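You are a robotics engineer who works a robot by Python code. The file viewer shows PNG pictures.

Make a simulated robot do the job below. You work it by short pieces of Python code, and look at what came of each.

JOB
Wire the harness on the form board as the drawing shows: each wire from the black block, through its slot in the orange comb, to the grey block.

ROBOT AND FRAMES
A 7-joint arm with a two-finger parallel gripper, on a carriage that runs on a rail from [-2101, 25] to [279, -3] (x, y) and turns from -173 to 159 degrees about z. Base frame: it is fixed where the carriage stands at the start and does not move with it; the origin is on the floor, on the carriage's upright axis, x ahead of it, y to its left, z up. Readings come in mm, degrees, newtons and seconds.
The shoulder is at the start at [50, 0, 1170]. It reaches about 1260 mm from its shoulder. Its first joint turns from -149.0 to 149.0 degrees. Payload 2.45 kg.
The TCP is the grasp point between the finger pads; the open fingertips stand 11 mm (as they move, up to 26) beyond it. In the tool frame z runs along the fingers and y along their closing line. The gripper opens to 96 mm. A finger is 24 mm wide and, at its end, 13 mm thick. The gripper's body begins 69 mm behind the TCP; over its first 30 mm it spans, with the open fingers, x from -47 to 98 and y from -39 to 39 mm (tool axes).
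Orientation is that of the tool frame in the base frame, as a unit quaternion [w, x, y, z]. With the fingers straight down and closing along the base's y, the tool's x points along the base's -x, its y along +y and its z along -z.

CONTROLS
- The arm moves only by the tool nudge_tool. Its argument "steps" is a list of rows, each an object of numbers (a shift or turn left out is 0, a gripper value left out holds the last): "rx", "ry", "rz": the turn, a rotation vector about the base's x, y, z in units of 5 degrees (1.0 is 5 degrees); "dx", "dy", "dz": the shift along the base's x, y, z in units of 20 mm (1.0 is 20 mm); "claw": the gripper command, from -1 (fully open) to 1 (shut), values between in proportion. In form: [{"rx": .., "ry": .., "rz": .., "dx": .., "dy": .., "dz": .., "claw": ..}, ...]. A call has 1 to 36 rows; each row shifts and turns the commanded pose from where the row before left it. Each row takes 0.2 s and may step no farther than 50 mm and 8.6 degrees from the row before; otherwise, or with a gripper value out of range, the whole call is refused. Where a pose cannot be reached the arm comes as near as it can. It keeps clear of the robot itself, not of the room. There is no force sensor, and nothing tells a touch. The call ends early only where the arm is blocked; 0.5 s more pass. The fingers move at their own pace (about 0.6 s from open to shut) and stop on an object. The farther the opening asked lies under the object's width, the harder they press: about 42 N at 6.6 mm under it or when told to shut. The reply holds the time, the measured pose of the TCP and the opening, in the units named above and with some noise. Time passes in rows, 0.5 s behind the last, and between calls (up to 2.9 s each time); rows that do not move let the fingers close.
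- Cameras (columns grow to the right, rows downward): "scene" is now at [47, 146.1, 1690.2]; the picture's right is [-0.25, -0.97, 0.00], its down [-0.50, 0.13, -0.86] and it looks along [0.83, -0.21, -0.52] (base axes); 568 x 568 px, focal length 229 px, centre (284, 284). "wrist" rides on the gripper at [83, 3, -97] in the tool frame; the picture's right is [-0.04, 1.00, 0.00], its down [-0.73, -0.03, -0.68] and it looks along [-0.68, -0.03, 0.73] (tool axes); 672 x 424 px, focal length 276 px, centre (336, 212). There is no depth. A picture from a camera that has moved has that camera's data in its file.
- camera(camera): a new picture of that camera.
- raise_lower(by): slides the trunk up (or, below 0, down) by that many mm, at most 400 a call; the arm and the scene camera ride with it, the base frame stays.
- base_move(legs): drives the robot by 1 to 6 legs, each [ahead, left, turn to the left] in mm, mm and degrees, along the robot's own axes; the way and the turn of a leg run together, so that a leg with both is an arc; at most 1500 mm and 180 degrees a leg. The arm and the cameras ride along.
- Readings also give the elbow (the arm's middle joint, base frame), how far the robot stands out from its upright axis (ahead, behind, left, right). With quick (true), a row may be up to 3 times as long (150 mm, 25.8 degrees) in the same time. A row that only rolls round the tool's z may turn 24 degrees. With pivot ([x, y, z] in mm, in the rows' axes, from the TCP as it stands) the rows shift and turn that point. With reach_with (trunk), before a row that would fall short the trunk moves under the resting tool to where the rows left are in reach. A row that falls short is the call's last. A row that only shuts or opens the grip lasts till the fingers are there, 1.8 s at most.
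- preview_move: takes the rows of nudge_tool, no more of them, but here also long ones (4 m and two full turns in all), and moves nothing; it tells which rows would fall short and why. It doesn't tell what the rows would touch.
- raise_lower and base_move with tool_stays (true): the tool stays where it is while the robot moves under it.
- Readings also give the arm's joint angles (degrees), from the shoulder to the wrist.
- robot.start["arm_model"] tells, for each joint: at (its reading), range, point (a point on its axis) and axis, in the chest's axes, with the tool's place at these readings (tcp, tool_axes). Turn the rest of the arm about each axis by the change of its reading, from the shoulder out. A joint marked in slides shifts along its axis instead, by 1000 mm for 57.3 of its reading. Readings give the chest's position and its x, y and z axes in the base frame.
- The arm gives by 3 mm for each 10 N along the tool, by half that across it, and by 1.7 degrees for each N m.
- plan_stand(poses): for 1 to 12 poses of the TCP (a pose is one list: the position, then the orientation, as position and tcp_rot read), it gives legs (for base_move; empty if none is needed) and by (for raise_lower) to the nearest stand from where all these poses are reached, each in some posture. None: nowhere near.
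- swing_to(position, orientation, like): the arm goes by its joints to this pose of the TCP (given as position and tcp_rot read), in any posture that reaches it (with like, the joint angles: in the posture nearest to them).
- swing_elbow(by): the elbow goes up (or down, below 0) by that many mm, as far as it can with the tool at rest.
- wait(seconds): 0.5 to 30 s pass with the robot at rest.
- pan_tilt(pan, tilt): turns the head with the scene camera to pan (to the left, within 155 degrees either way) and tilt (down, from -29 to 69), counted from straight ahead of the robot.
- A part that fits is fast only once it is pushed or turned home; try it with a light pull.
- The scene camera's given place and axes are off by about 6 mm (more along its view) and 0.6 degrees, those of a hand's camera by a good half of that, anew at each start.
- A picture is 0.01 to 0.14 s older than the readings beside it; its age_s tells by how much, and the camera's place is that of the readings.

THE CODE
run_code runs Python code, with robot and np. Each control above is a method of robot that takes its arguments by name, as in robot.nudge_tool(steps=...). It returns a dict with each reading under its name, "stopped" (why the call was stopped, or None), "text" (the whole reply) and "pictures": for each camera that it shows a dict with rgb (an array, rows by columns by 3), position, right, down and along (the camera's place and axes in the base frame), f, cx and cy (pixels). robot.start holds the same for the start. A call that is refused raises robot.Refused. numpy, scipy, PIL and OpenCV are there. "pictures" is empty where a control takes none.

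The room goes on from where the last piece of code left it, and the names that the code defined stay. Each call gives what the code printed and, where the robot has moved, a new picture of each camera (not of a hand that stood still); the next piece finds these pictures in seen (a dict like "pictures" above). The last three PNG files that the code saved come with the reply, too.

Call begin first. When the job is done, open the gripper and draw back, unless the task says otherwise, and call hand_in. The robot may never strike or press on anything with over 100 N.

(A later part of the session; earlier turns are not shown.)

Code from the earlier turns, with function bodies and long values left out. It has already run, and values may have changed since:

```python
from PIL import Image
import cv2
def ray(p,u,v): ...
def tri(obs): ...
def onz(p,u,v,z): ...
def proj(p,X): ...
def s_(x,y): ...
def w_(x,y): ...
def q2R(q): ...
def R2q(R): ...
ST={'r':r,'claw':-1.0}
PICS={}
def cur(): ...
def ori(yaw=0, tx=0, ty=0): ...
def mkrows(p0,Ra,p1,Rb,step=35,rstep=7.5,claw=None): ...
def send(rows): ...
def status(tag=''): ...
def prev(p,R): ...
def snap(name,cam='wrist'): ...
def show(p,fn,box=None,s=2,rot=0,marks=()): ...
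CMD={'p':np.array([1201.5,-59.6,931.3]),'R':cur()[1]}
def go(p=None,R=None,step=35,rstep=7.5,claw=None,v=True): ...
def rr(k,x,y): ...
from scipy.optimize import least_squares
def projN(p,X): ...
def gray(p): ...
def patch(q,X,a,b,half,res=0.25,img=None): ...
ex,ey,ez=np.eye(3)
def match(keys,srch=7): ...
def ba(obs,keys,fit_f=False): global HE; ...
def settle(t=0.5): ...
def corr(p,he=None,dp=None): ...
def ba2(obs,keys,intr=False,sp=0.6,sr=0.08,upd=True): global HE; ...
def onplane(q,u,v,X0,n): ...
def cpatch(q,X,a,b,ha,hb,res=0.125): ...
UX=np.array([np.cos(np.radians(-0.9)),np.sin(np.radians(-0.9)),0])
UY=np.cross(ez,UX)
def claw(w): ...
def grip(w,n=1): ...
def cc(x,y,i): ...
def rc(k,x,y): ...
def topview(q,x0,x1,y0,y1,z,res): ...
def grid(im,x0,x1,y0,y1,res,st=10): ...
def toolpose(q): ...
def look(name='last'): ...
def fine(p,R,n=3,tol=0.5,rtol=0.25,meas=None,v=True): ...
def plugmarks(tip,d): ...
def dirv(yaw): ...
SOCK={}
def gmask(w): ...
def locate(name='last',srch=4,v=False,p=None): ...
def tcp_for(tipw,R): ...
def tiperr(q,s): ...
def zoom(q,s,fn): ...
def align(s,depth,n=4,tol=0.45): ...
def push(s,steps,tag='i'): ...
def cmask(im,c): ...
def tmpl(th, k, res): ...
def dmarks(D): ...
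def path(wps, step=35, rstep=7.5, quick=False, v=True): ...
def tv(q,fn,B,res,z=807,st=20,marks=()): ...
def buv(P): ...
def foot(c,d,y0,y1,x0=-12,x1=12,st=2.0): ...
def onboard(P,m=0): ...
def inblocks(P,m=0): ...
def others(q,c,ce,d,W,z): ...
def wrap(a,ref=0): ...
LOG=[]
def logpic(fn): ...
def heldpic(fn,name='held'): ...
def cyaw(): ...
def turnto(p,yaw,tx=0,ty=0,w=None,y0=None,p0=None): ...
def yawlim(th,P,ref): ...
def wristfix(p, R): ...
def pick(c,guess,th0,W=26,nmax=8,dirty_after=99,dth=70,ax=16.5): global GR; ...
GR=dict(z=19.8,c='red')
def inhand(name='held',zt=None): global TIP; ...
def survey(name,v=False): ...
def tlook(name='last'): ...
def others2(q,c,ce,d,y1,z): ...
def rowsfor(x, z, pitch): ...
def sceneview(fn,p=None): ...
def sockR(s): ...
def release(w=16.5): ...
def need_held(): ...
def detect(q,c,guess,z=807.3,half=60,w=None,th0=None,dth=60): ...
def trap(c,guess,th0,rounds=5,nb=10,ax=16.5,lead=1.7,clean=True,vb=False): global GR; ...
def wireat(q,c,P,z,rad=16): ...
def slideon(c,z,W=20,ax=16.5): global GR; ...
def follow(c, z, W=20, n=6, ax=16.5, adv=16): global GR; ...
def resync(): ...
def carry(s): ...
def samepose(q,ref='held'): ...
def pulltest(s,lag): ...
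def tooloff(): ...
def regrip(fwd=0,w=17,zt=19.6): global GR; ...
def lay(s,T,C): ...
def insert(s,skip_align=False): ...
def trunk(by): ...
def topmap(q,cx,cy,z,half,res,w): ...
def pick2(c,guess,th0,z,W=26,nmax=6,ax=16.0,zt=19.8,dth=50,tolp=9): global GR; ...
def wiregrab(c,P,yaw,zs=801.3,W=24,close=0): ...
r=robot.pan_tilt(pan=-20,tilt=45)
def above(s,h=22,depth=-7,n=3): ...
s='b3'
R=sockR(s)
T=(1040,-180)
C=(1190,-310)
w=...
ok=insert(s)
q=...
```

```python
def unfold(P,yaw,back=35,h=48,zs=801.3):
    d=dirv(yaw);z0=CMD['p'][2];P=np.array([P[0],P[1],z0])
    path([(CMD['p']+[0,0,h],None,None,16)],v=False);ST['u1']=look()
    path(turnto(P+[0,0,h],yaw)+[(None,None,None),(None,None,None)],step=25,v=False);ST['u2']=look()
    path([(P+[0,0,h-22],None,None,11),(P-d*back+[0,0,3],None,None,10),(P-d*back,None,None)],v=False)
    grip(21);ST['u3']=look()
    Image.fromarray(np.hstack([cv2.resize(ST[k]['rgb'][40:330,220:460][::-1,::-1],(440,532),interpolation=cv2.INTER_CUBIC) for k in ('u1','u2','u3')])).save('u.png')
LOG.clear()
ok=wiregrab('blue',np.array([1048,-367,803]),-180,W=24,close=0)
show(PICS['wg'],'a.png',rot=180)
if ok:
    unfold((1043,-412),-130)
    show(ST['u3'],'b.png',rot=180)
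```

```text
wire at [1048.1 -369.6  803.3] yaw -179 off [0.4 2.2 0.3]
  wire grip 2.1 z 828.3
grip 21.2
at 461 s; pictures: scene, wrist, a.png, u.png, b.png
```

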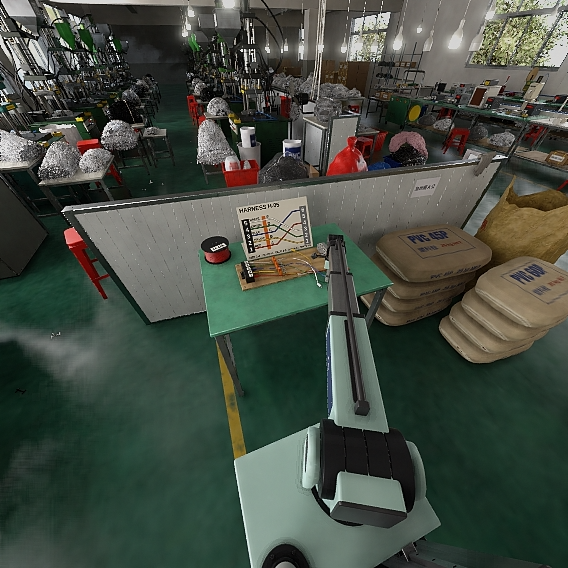

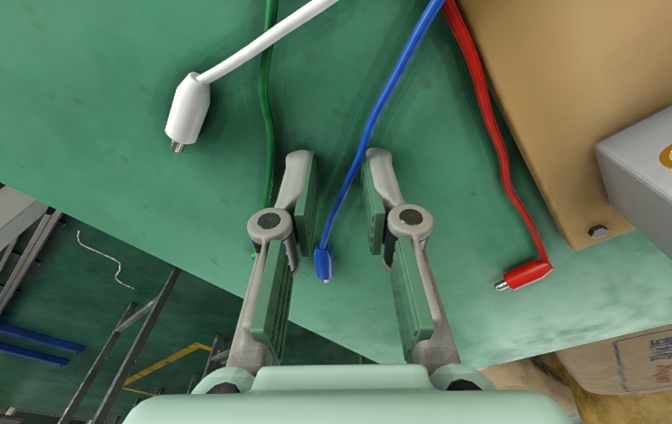

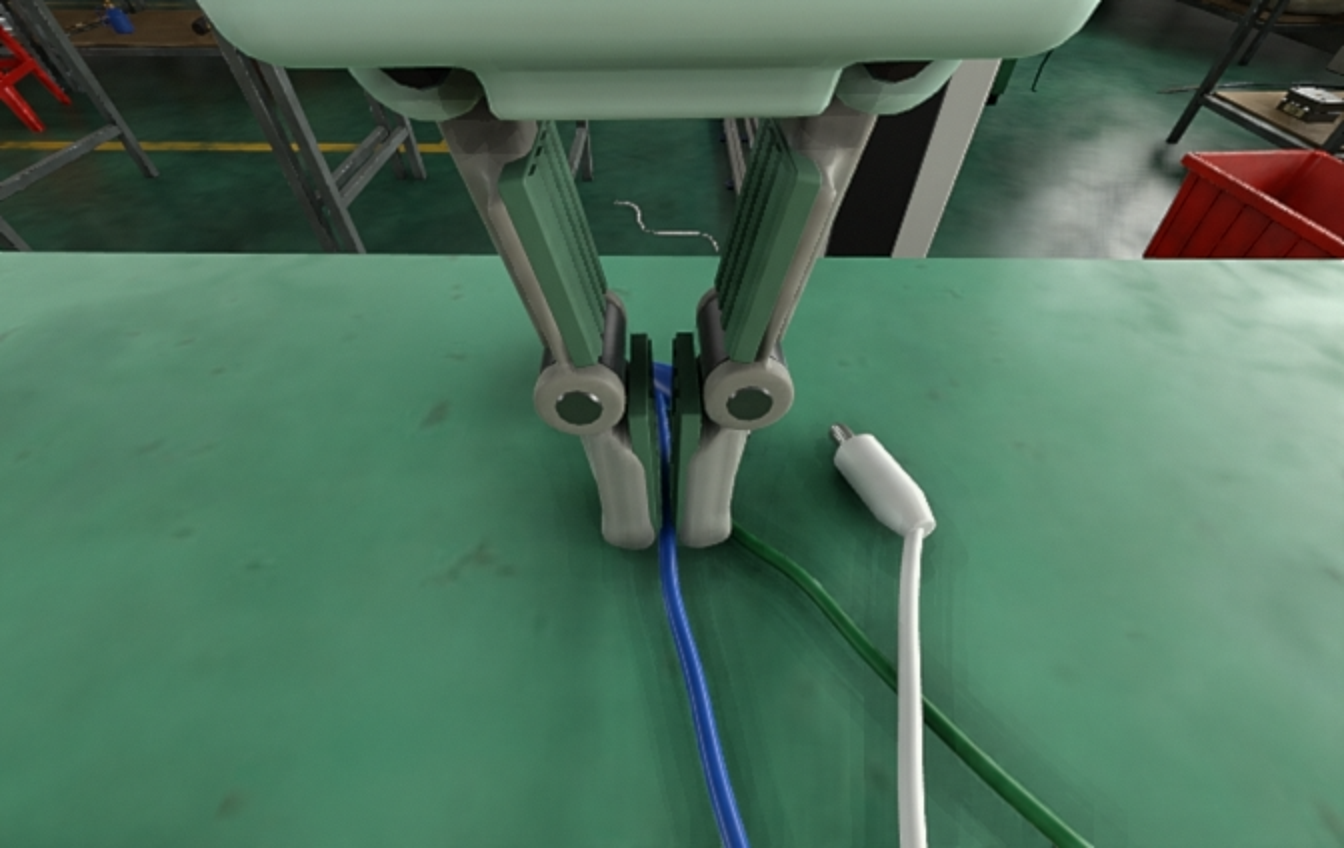

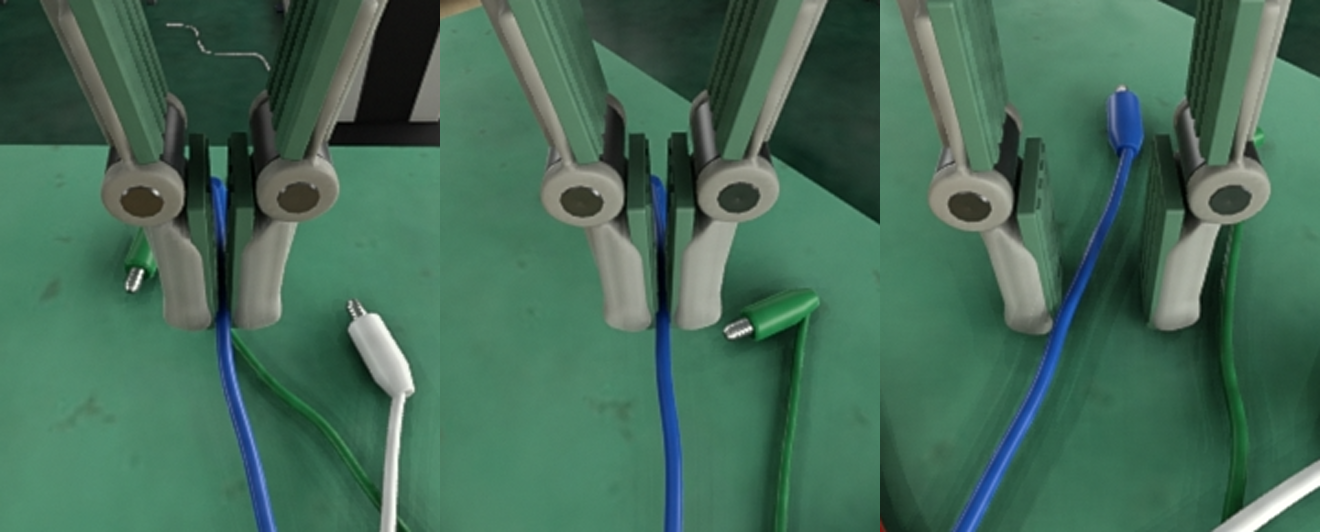

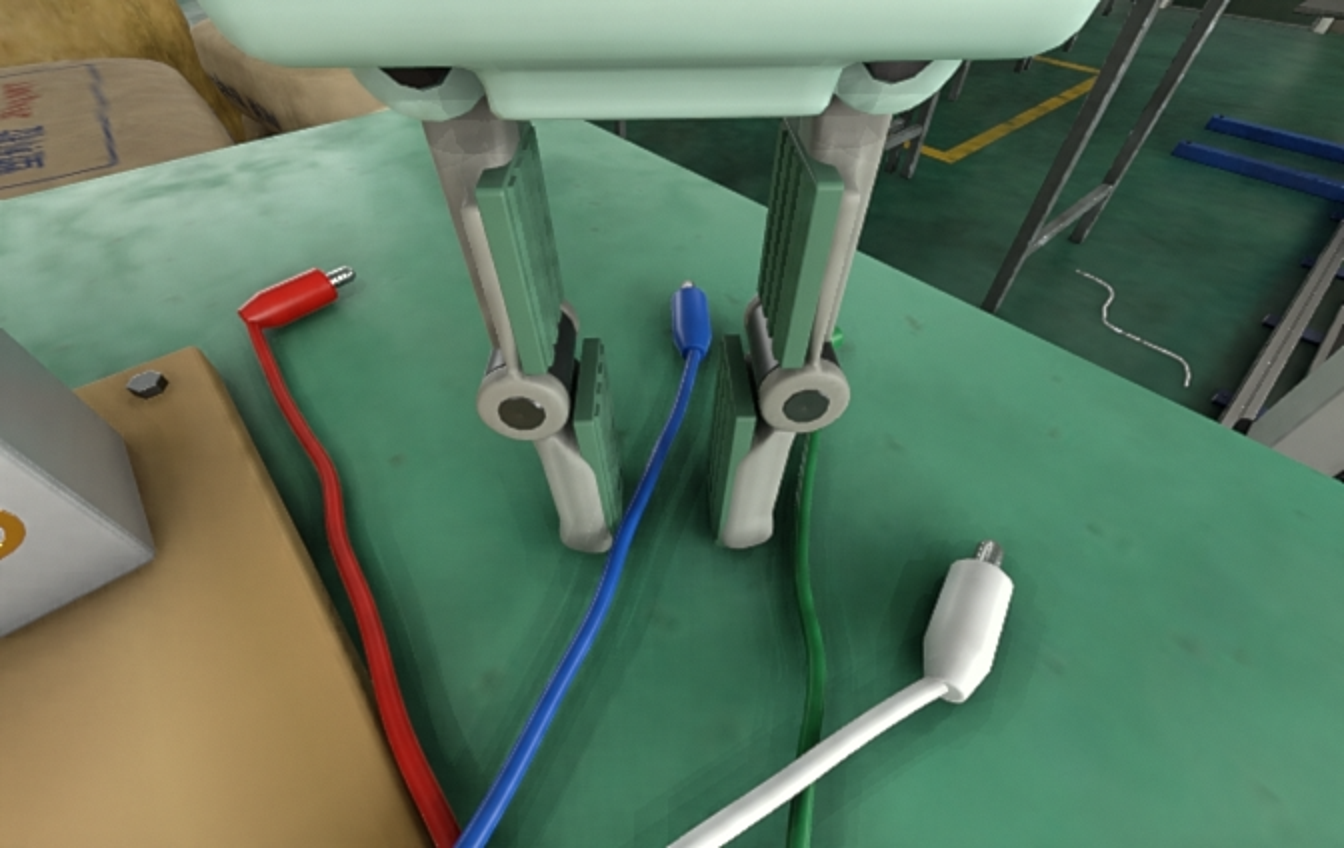

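```python
def follow(c,z,W=21,n=7,ax=16.0,adv=18):
    global GR
    for it in range(n):
        q,t,off=tooloff();M=toolpose(q)[1].as_matrix();y0=cyaw();zt=CMD['p'][2]+0.6*np.clip(z+19.9-(CMD['p'][2]-off[2]),-3,3)
        D=detect(q,c,t-35*M[:,0],z=z,half=36,th0=y0,dth=80);LOG.append((q,D,0))
        G=D['f']-ax*D['d'];axl=-(G-t)@M[:,0];lat=(G-t)@M[:,1];da=wrap(D['th']-y0)
        print('  follow',it,'s',D['s'],'ax %.1f lat %.1f da %.0f'%(axl,lat,da),'z',round(t[2],1))
        if D['s']>=0.58 and abs(da)<60:
            yaw=yawlim(D['th'],G,y0);B=G+off*0.8;B[2]=zt
            if axl<30 and abs(lat)<12 and abs(da)<30:
                path([(B,ori(yaw),W,14),(B,ori(yaw),W),(B,ori(yaw),W),(B,ori(yaw),0)],rstep=20,quick=True,v=False)
                q=look('held');t,Rm=toolpose(q);GR=dict(z=(2*t[2]+cur()[0][2])/3-z,c=c,zp=z);print('gripped w',ST['r']['grip_width'],'z',round(GR['z'],2))
                return 10<ST['r']['grip_width']<13.5
            A=B-22*D['d'];v=A-CMD['p'];A=CMD['p']+v*min(1,25/np.linalg.norm(v));yaw=y0+np.clip(yaw-y0,-25,25)
            path([(A,ori(yaw),W)],step=25,rstep=20,quick=True,v=False);continue
        r=wireat(q,c,t-8*M[:,0],z-4)
        if r is None: print('  lost the wire');return False
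        P,d=r;d=d*np.sign(d@-M[:,0]);yaw=yawlim(np.degrees(np.arctan2(d[1],d[0])),P,y0)
        A=P+d*(adv-8)+off*0.8;A[2]=zt
        path([(A,ori(yaw),W)],step=25,rstep=20,quick=True,v=False)
    return False
LOG.clear()
ok=follow('blue',807.3)
logpic('a.png')
if ok:
    go(CMD['p']+[0,0,12],step=6);look('held');inhand();heldpic('b.png')
```

```text
follow 0 s 0.64 ax 64.5 lat -14.3 da -6 z 827.3
  follow 1 s 0.84 ax 50.0 lat -2.6 da 0 z 826.7
  follow 2 s 0.87 ax 30.4 lat 2.3 da 0 z 828.9
  follow 3 s 0.87 ax 19.5 lat 0.4 da 0 z 826.2
gripped w 11.2 z 18.52
t 469.9 pos [1005.9 -435.1  837.6] err [-1.1  1.9 -1.1] rerr [0.43, 0.17, -0.06] w 11.2 J [32.5, 81.9, 10.2, 10.2, 0.4, -82.3, 103.6]
front row 208 TIP [-23.8  -0.3  18.5]
at 470 s; pictures: scene, wrist, a.png, b.png
```

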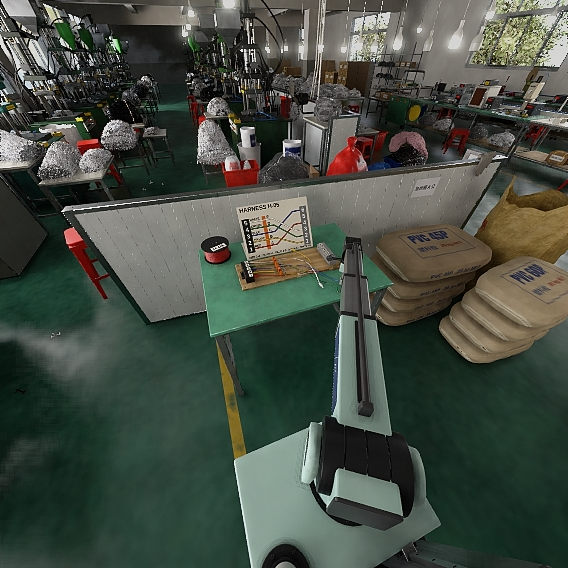

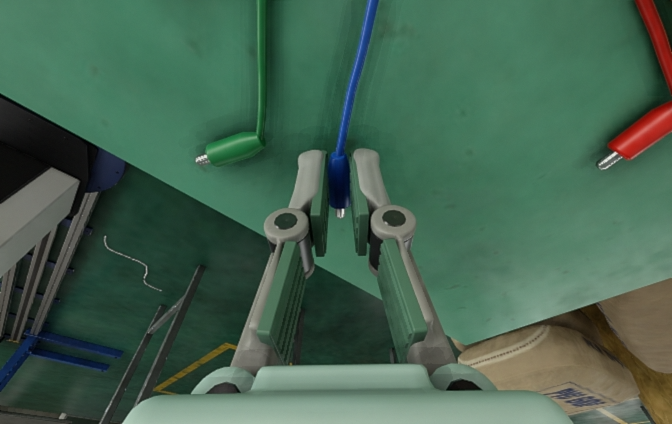

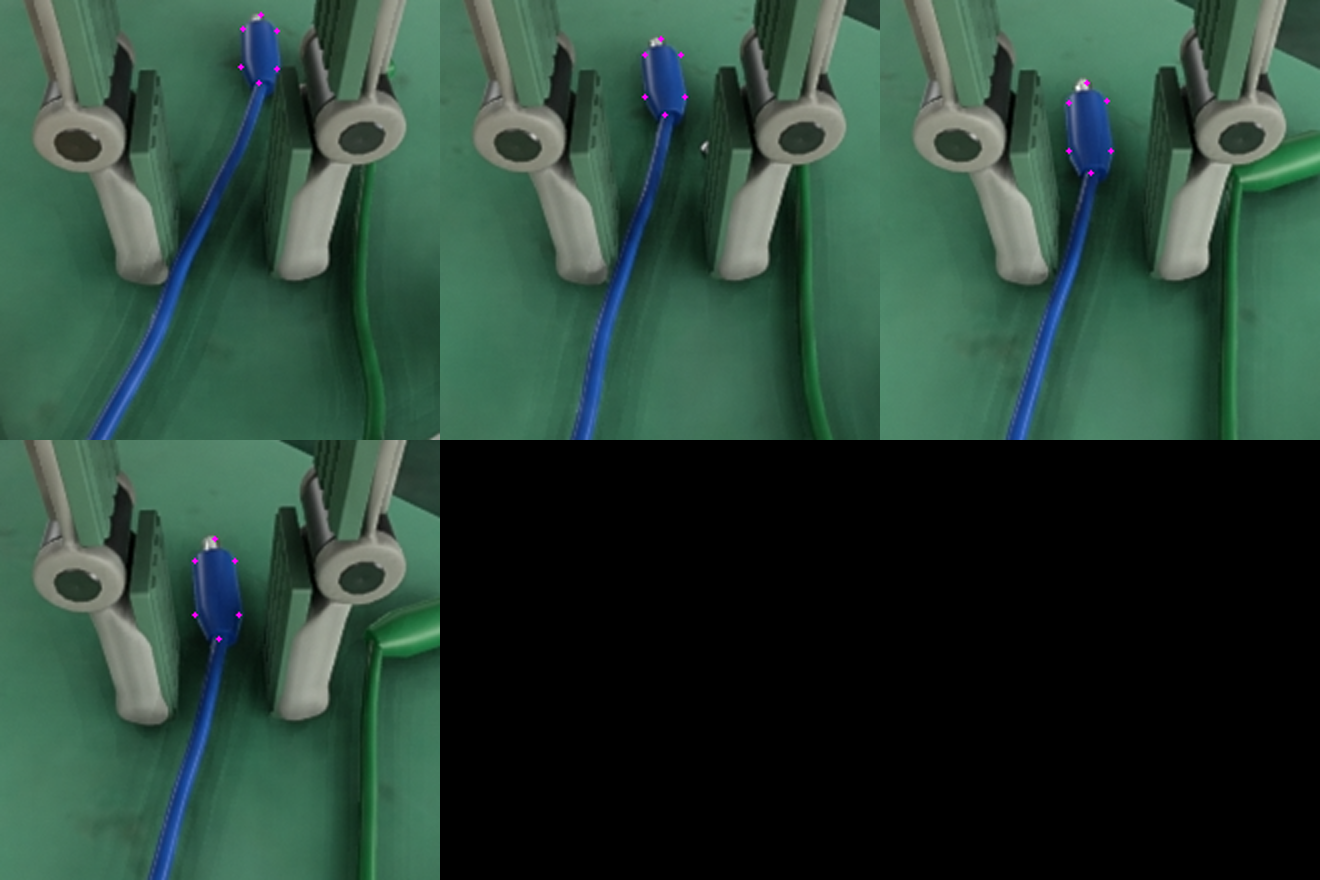

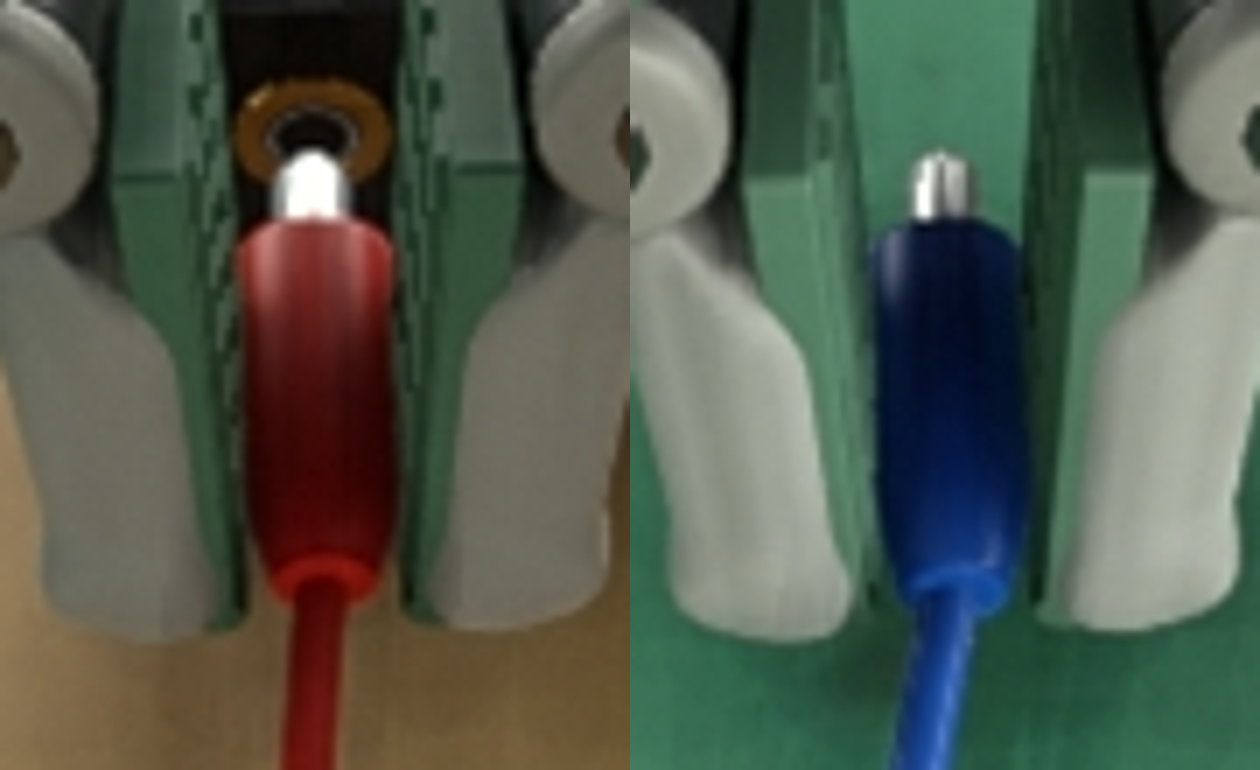

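```python
TIP=np.array([-24.8,-0.3,19.0])
s='g6';R=sockR(s);print(R.as_matrix()[:,2].round(3).tolist())
path([([1030,-420,875],None,None,18),([1120,-385,878],ori(-105),None,22),([1230,-385,878],ori(-91,0,-4),None,22),(tcp_for(SOCK[s]+UY*9,R)+[0,0,18],R,None,20),(tcp_for(SOCK[s]+UY*8,R),R,None,9)]);need_held()
q=look('pre');heldpic('b.png','pre');samepose(q)
ok=insert(s)
if ok:
    release(17)
    q=survey('o12');tv(q,'c.png',(920,1400,-700,160),0.62,st=40)
```

```text
[0.208, -0.003, -0.978]
t 477.5 pos [1303.5 -408.9  853.3] err [-1.6  0.2 -2.3] rerr [0.5, 0.1, -0.3] w 11.2 J [23.5, 84.2, 16.2, 16.2, 5.0, -73.5, 66.8]
  rear edge shift 0 ncc 0.75 0.75
  tip [-1.8, -6.65, -1.55]
  tip [-0.51, -4.34, 0.74]
  tip [-0.54, -4.29, -0.36]
  first push [0.39, 2.93, -0.5] lag 2.9
  second push [0.4, 8.43, -0.3] lag 6.1
  light pull [0.17, 8.8, -0.57]
grip 16.8
at 490 s; pictures: scene, wrist, b.png, ins.png, c.png
```

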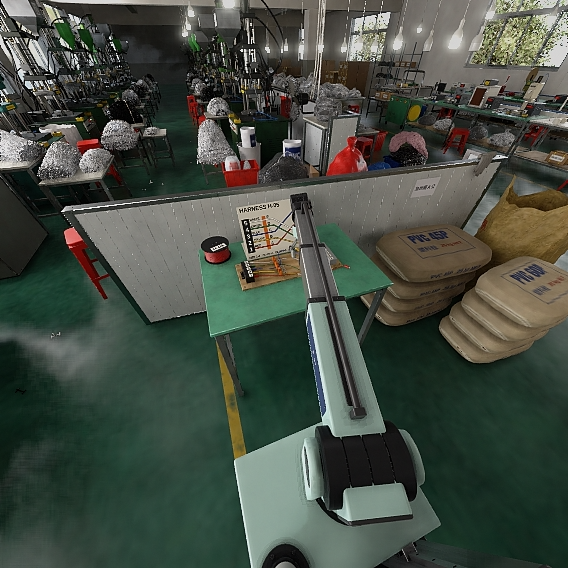

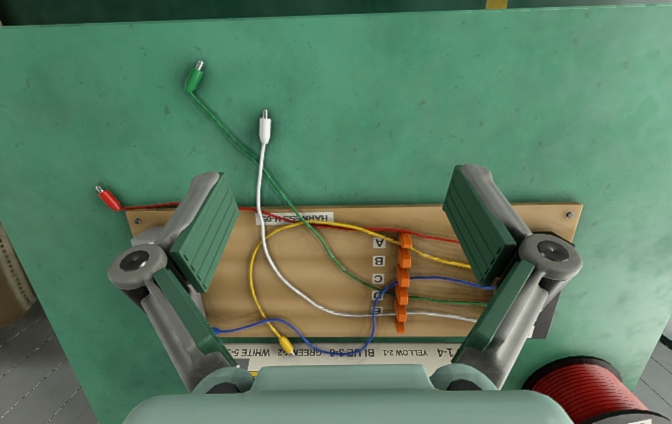

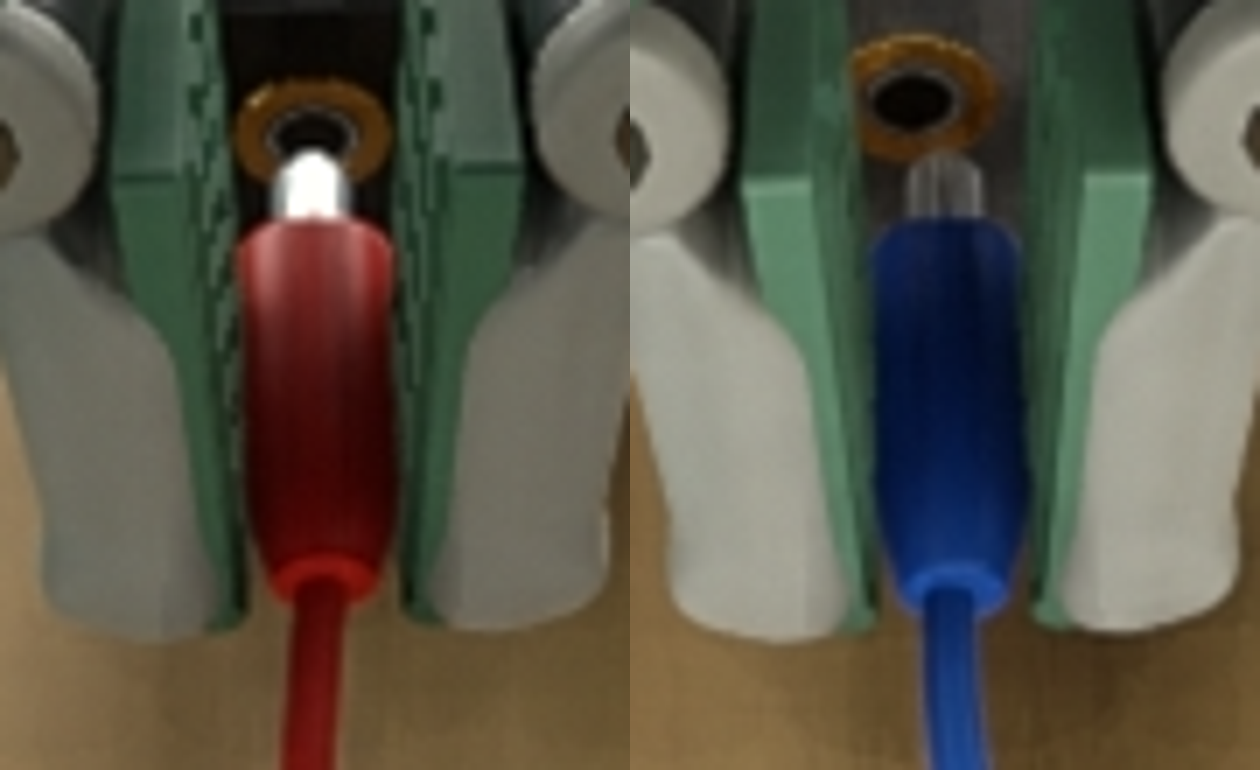

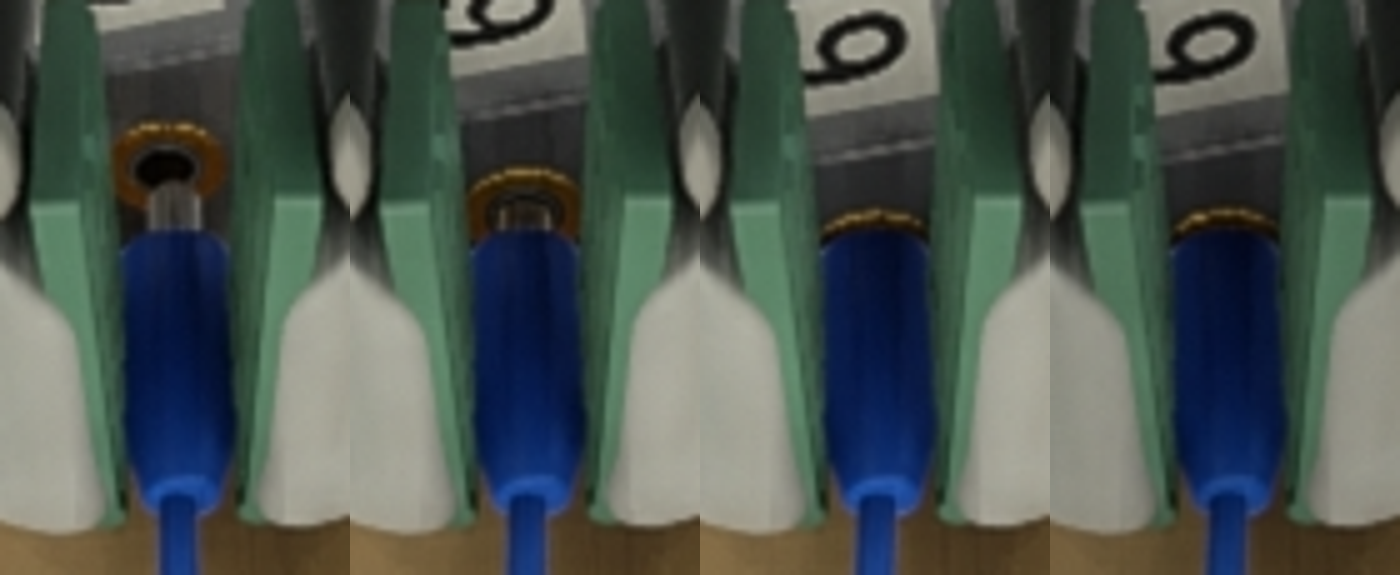

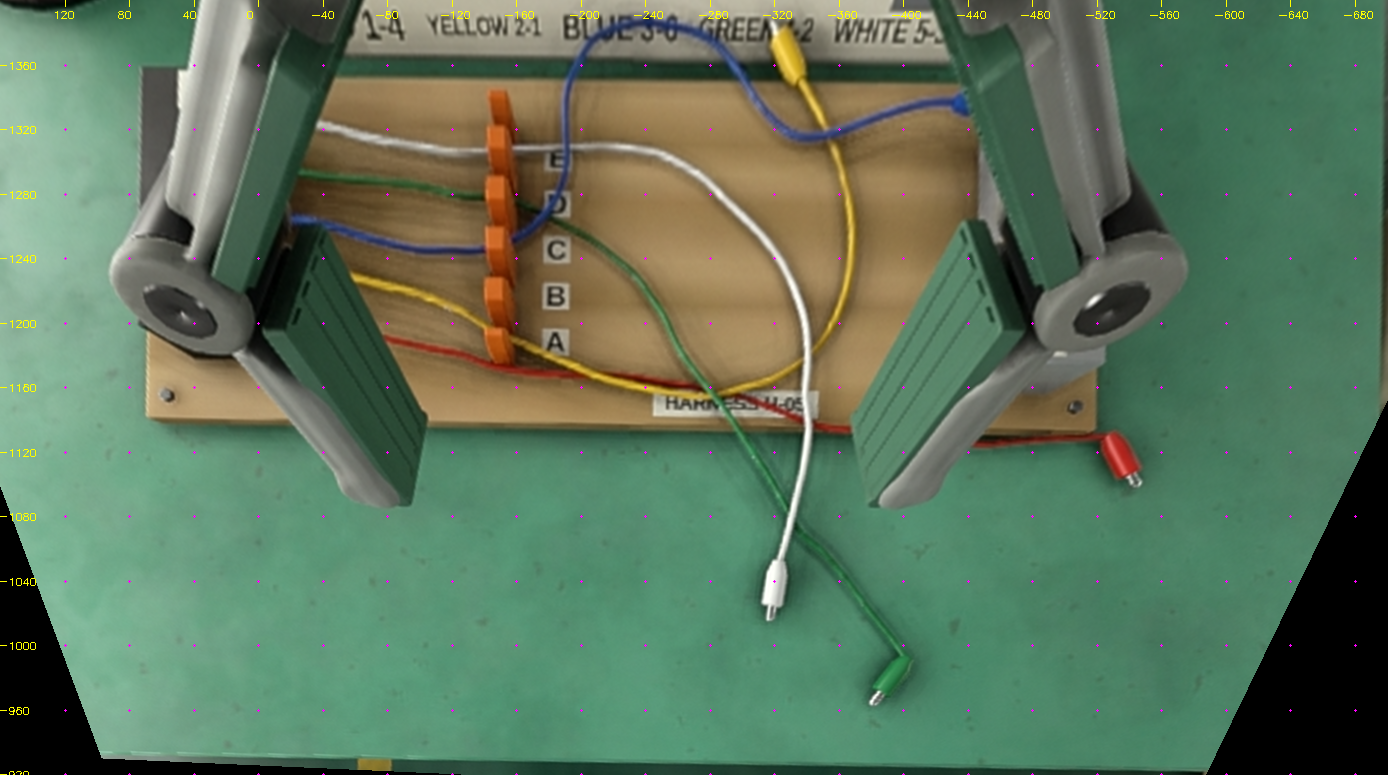

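```python
D=detect(corr(PICS['o12']),'white',(1038,-320),half=30,w=96,th0=175);print(D)
path(turnto([1040,-320,875],-184,w=24),step=70,rstep=24,quick=True,v=False)
ok=pick2('white',D['c'],D['th'],807.3,W=24,tolp=5)
logpic('a.png')
if ok:
    go(CMD['p']+[0,0,12],step=6);look('held');inhand();heldpic('b.png')
```

```text
{'s': 0.83, 'c': array([1037.2, -320.3,  807.3]), 'f': array([1024.6, -317.4,  807.3]), 'th': 167.0, 'd': array([-1. ,  0.2,  0. ])}
0 s 0.88 c [1039.4 -320.1] th 165 e [2.6 0. ] off [0.3 0.2 1.8] 
1 s 0.88 c [1039.6 -318.8] th 165 e [0.3 1.1] off [ 0.7 -0.1  1.8] GO
gripped w 11.8 z 19.1
t 498.6 pos [1041.1 -318.8  838.9] err [-1.9  0.8 -1.7] rerr [0.4, -0.62, -0.14] w 11.5 J [23.9, 81.7, 9.5, 9.5, 0.6, -81.4, 167.9]
front row 212 TIP [-27.   -0.3  19.1]
at 499 s; pictures: scene, wrist, a.png, b.png
```

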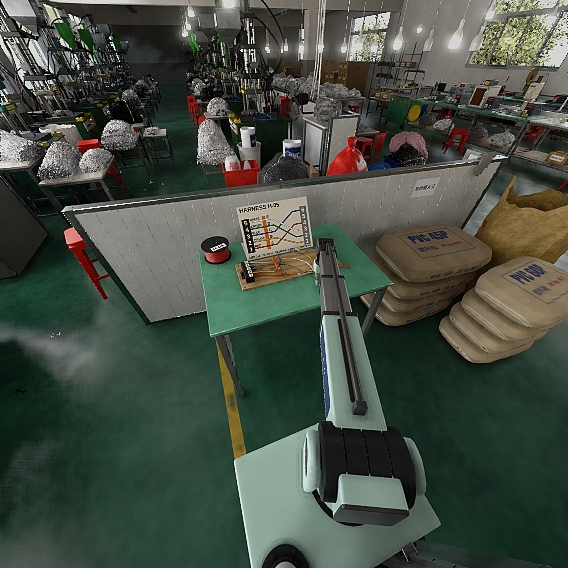

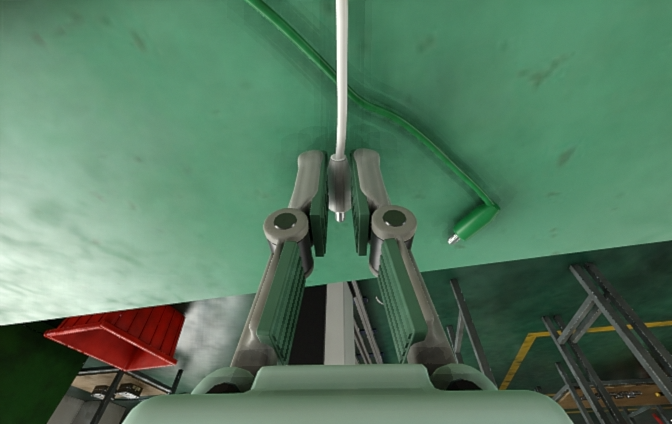

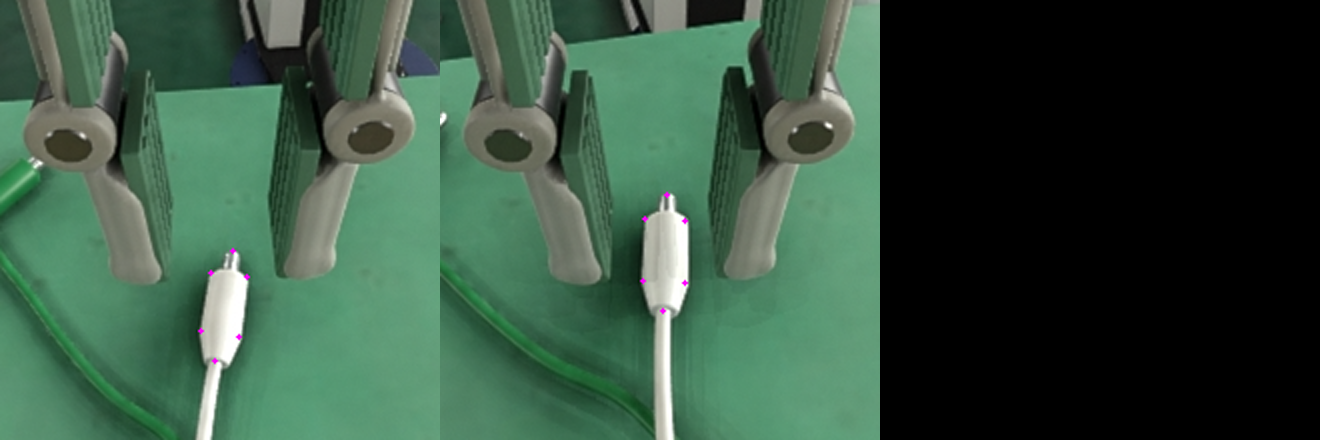

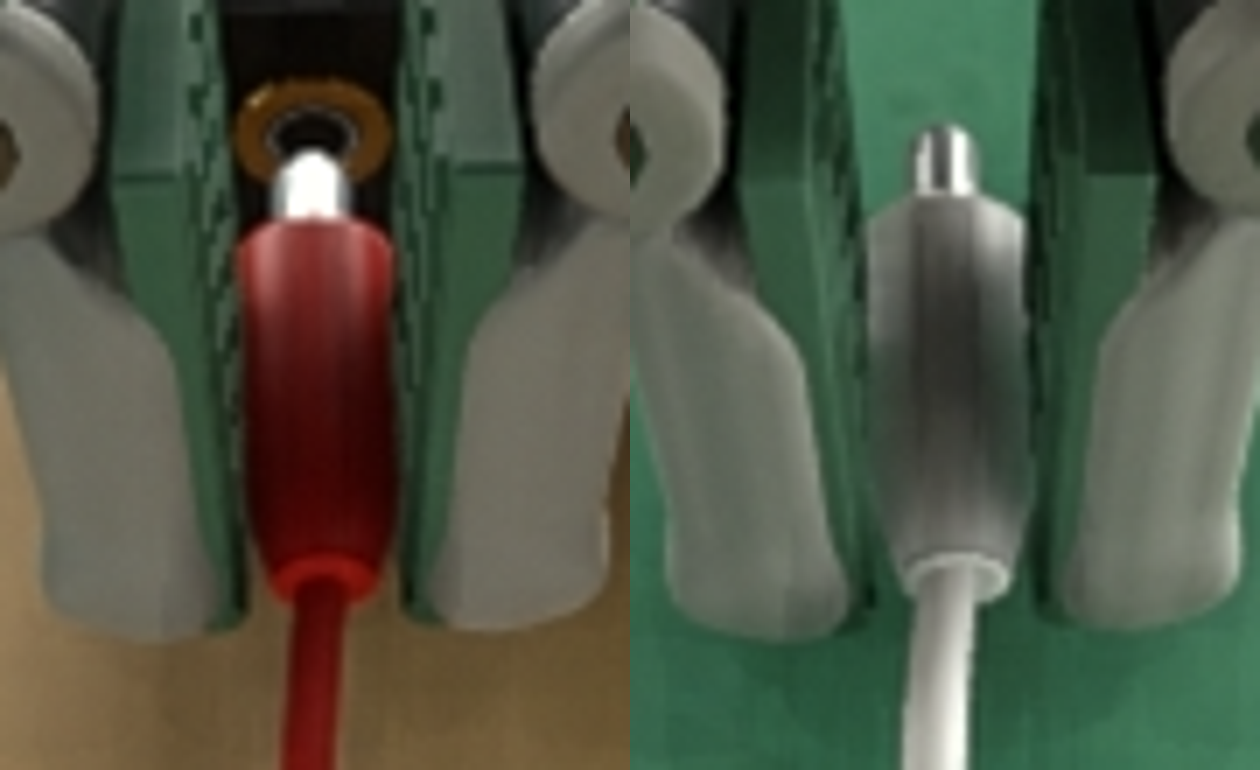

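```python
def fitpose(front,rear,z):
    s=least_squares(lambda v:rowsfor(v[0],z-abs(np.radians(v[1]))*5,v[1])-(240-np.array([front,rear])/7+[0.2,-0.5]),[-26,1]);x,pt=s.x
    zc=z-abs(np.radians(pt))*5;print('tip x %.1f pitch %.1f tip z %.1f'%(x,pt,zc+x*np.sin(np.radians(pt))));return x,pt,zc+x*np.sin(np.radians(pt))
fitpose(195,553,19.1);fitpose(218,565,18.5);fitpose(138,453,20.3);fitpose(228,567,20.5);fitpose(180,505,21.2);fitpose(177,508,19.0)
path([(CMD['p']+[0,0,-12],None,None,6)],v=False)
regrip(fwd=0,w=16,zt=19.8)
go(CMD['p']+[0,0,12],step=6);look('held')
inhand();heldpic('a.png')
```

```text
tip x -25.9 pitch 5.1 tip z 16.3
tip x -24.2 pitch 0.8 tip z 18.1
tip x -33.7 pitch 0.7 tip z 19.8
tip x -25.2 pitch 0.0 tip z 20.5
tip x -30.3 pitch 0.8 tip z 20.7
tip x -28.6 pitch 0.6 tip z 18.7
z 827.0 826.5 cmd 828.0 w 12.0
t 505.7 pos [1042.  -319.5  839. ] err [-1.   0.1 -1. ] rerr [0.4, -0.62, -0.14] w 12.0 J [23.9, 81.7, 9.5, 9.5, 0.6, -81.3, 167.9]
front row 208 TIP [-24.7  -0.3  19.6]
at 506 s; pictures: scene, wrist, a.png
```

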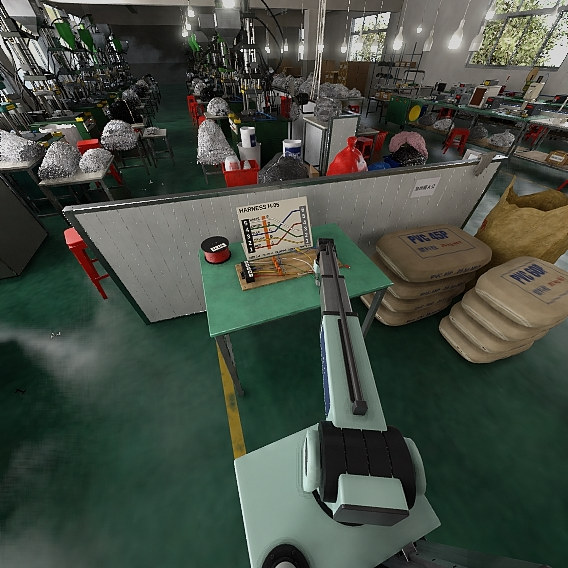

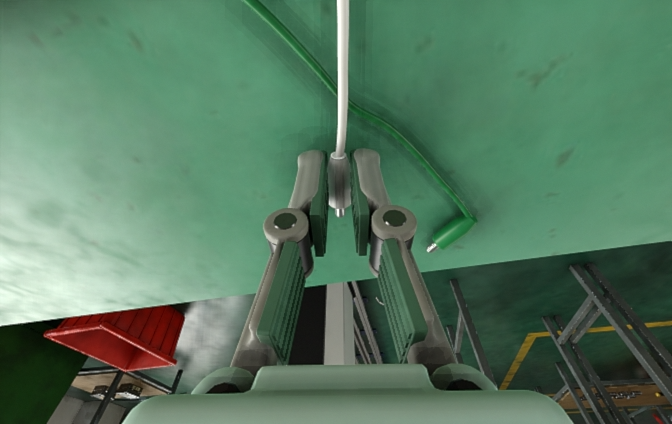

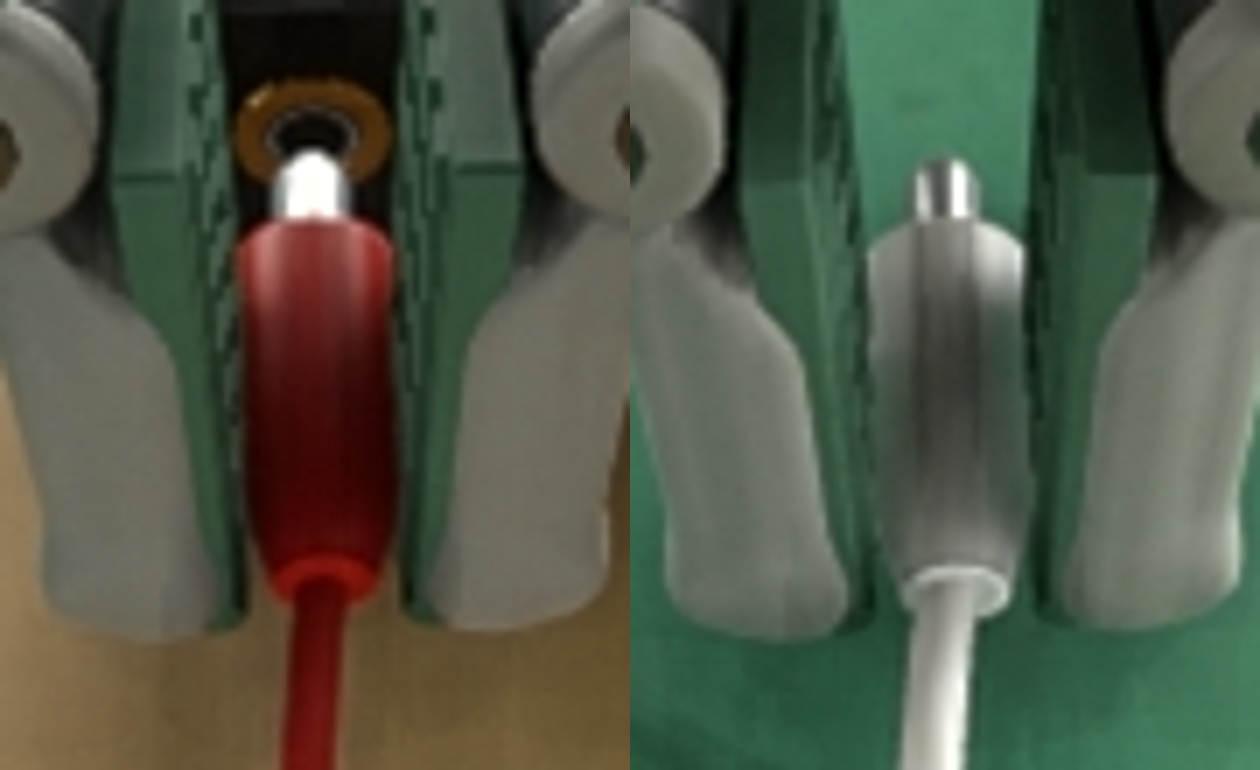

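```python
x,pt,zt=fitpose(220,566,19.6);TIP=np.array([x,-0.5,zt])
s='g3';R=sockR(s)
path([([1045,-335,870],ori(-178),None,18),([1085,-385,876],ori(-135),None,22),([1150,-390,878],ori(-105),None,22),(tcp_for(SOCK[s]+UY*9,R)+[0,0,20],R,None,20),(tcp_for(SOCK[s]+UY*8,R)+[1,0,1.5],R,None,9)]);need_held()
q=look('pre');heldpic('b.png','pre');samepose(q)
ok=insert(s)
if ok:
    release(17)
    q=survey('o13');tv(q,'c.png',(920,1400,-700,160),0.62,st=40)
```

```text
tip x -24.8 pitch 1.3 tip z 18.9
t 513.1 pos [1225.1 -406.2  856.4] err [-1.2  1.6 -1. ] rerr [0.2, 0.2, -0.4] w 12.0 J [24.1, 84.4, 15.3, 15.3, 0.1, -84.8, 67.3]
  rear edge shift 0 ncc 0.73 0.73
  tip [-0.4, -8.6, 0.28]
  tip [0.13, -4.28, 0.29]
  first push [-0.03, 3.6, 0.06] lag 2.2
  second push [-0.07, 9.1, 0.02] lag 5.3
  light pull [-0.08, 9.13, 0.08]
grip 17.3
at 522 s; pictures: scene, wrist, b.png, ins.png, c.png
```

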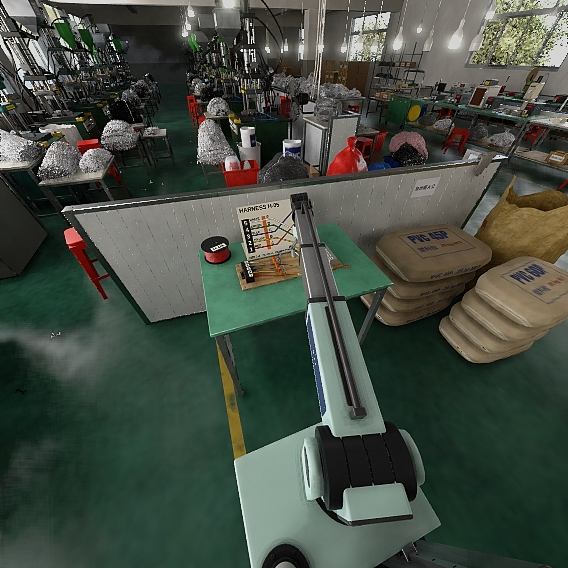

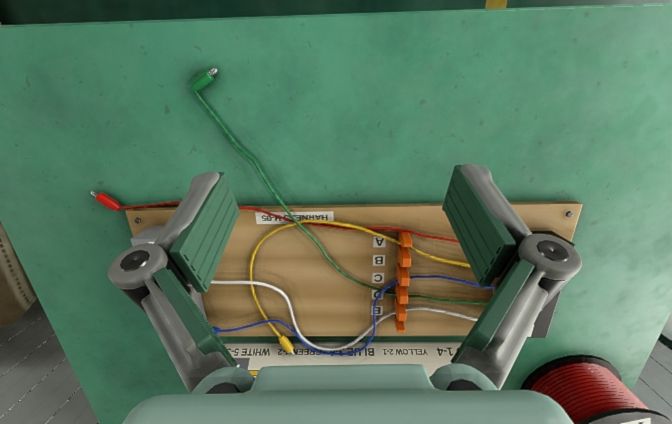

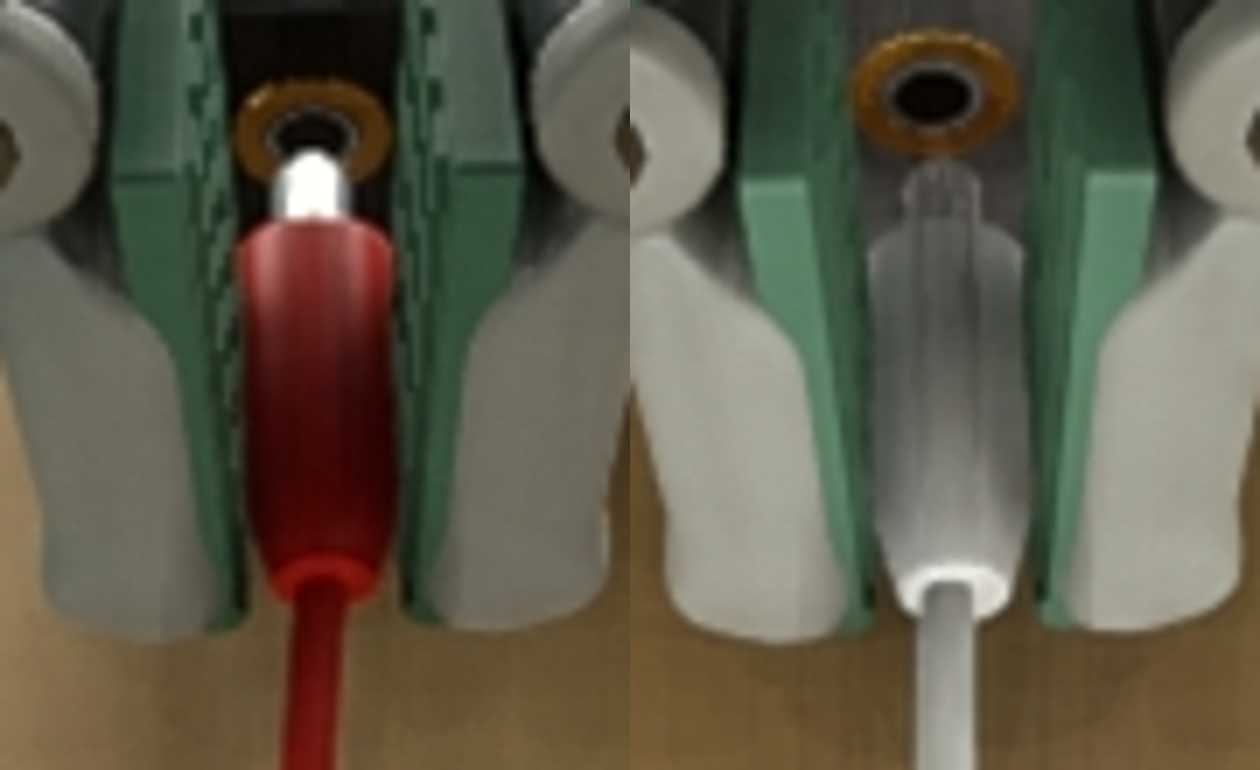

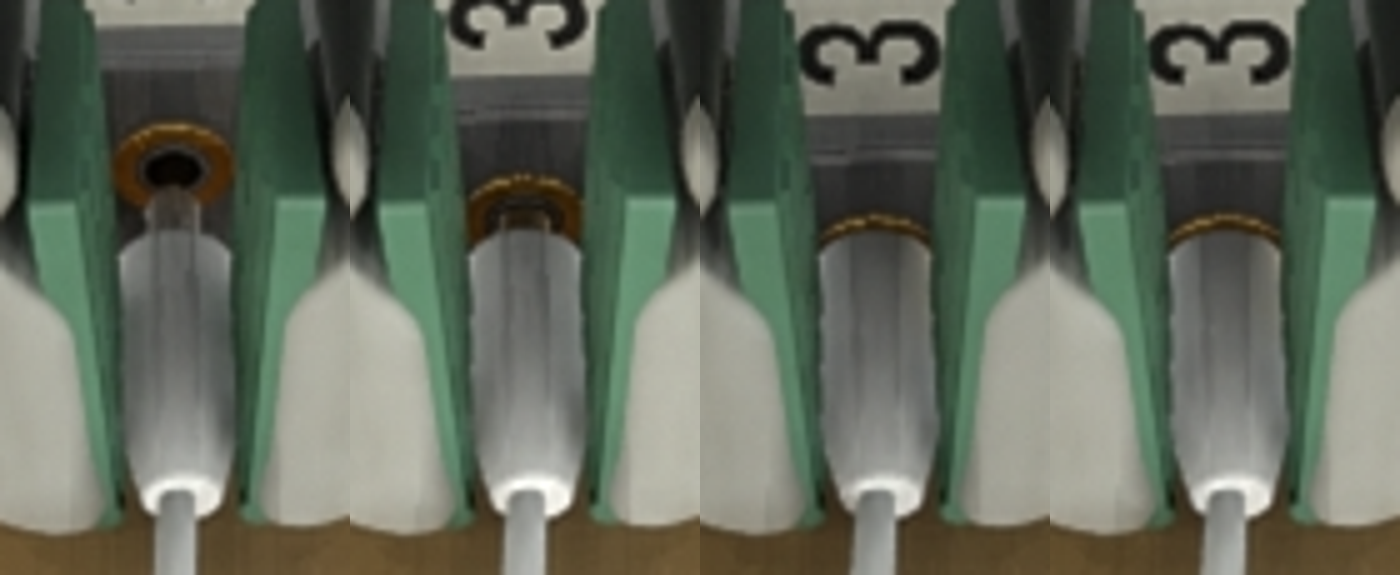

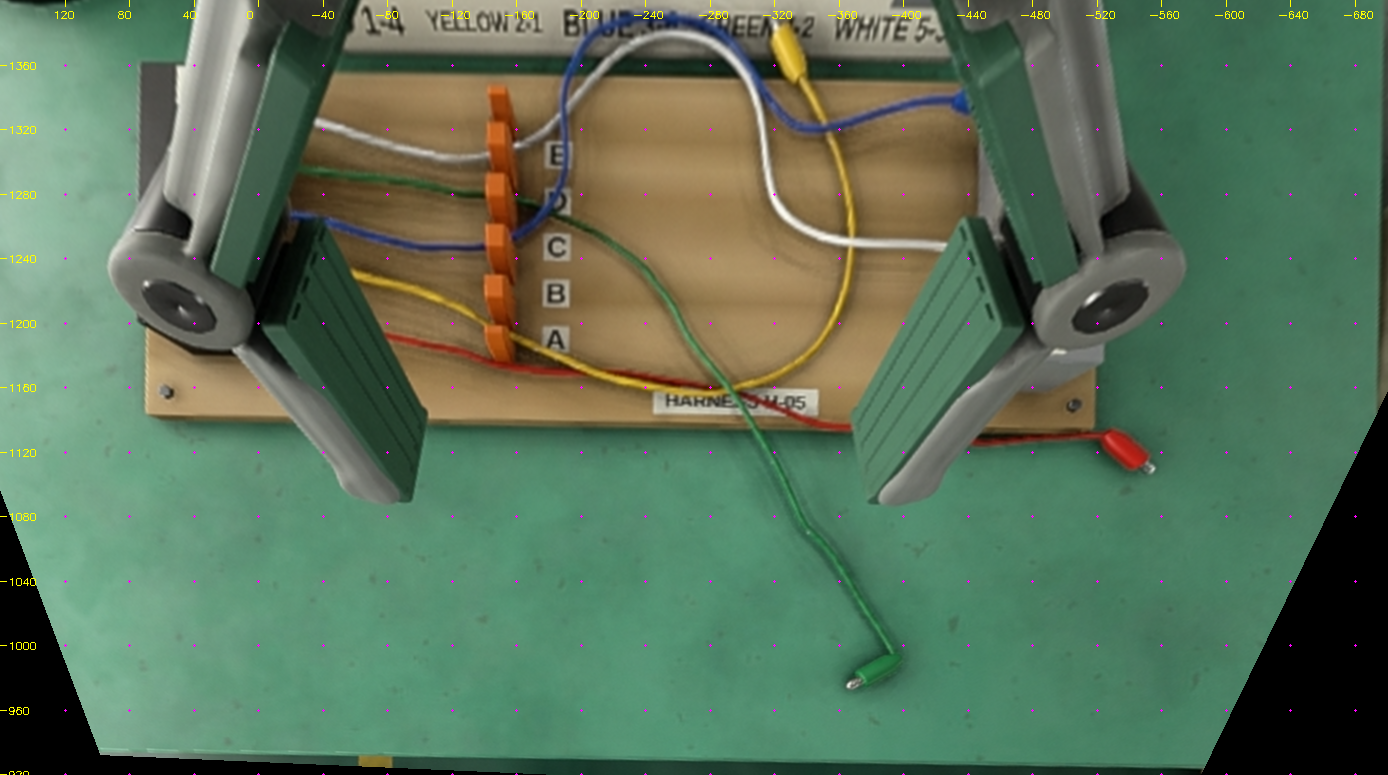

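```python
LOG.clear()
ok=wiregrab('green',np.array([1030,-373,803]),-150,W=28,close=0)
if ok:
    p=CMD['p']
    unfold((p[0]+12,p[1]-2),-143,back=30)
    ok=follow('green',807.3)
    logpic('a.png')
    if ok:
        go(CMD['p']+[0,0,12],step=6);look('held');inhand();heldpic('b.png')
```

```text
wire at [1037.9 -383.8  803.3] yaw -144 off [0.3 2.  0.6]
  wire grip 2.1 z 825.6
grip 21.2
  follow 0 s 0.58 ax 63.6 lat -12.3 da -12 z 826.0
  follow 1 s 0.67 ax 39.4 lat 5.1 da 4 z 826.2
  follow 2 s 0.68 ax 21.6 lat 3.5 da 0 z 827.1
gripped w 11.1 z 19.13
t 539.3 pos [1017.  -402.5  837.5] err [-2.1 -0.1 -2.2] rerr [0.64, -0.19, -0.51] w 11.1 J [30.1, 81.8, 10.0, 10.0, 0.6, -82.1, 121.4]
front row 217 TIP [-30.5  -0.3  19.1]
at 539 s; pictures: scene, wrist, u.png, a.png, b.png
```

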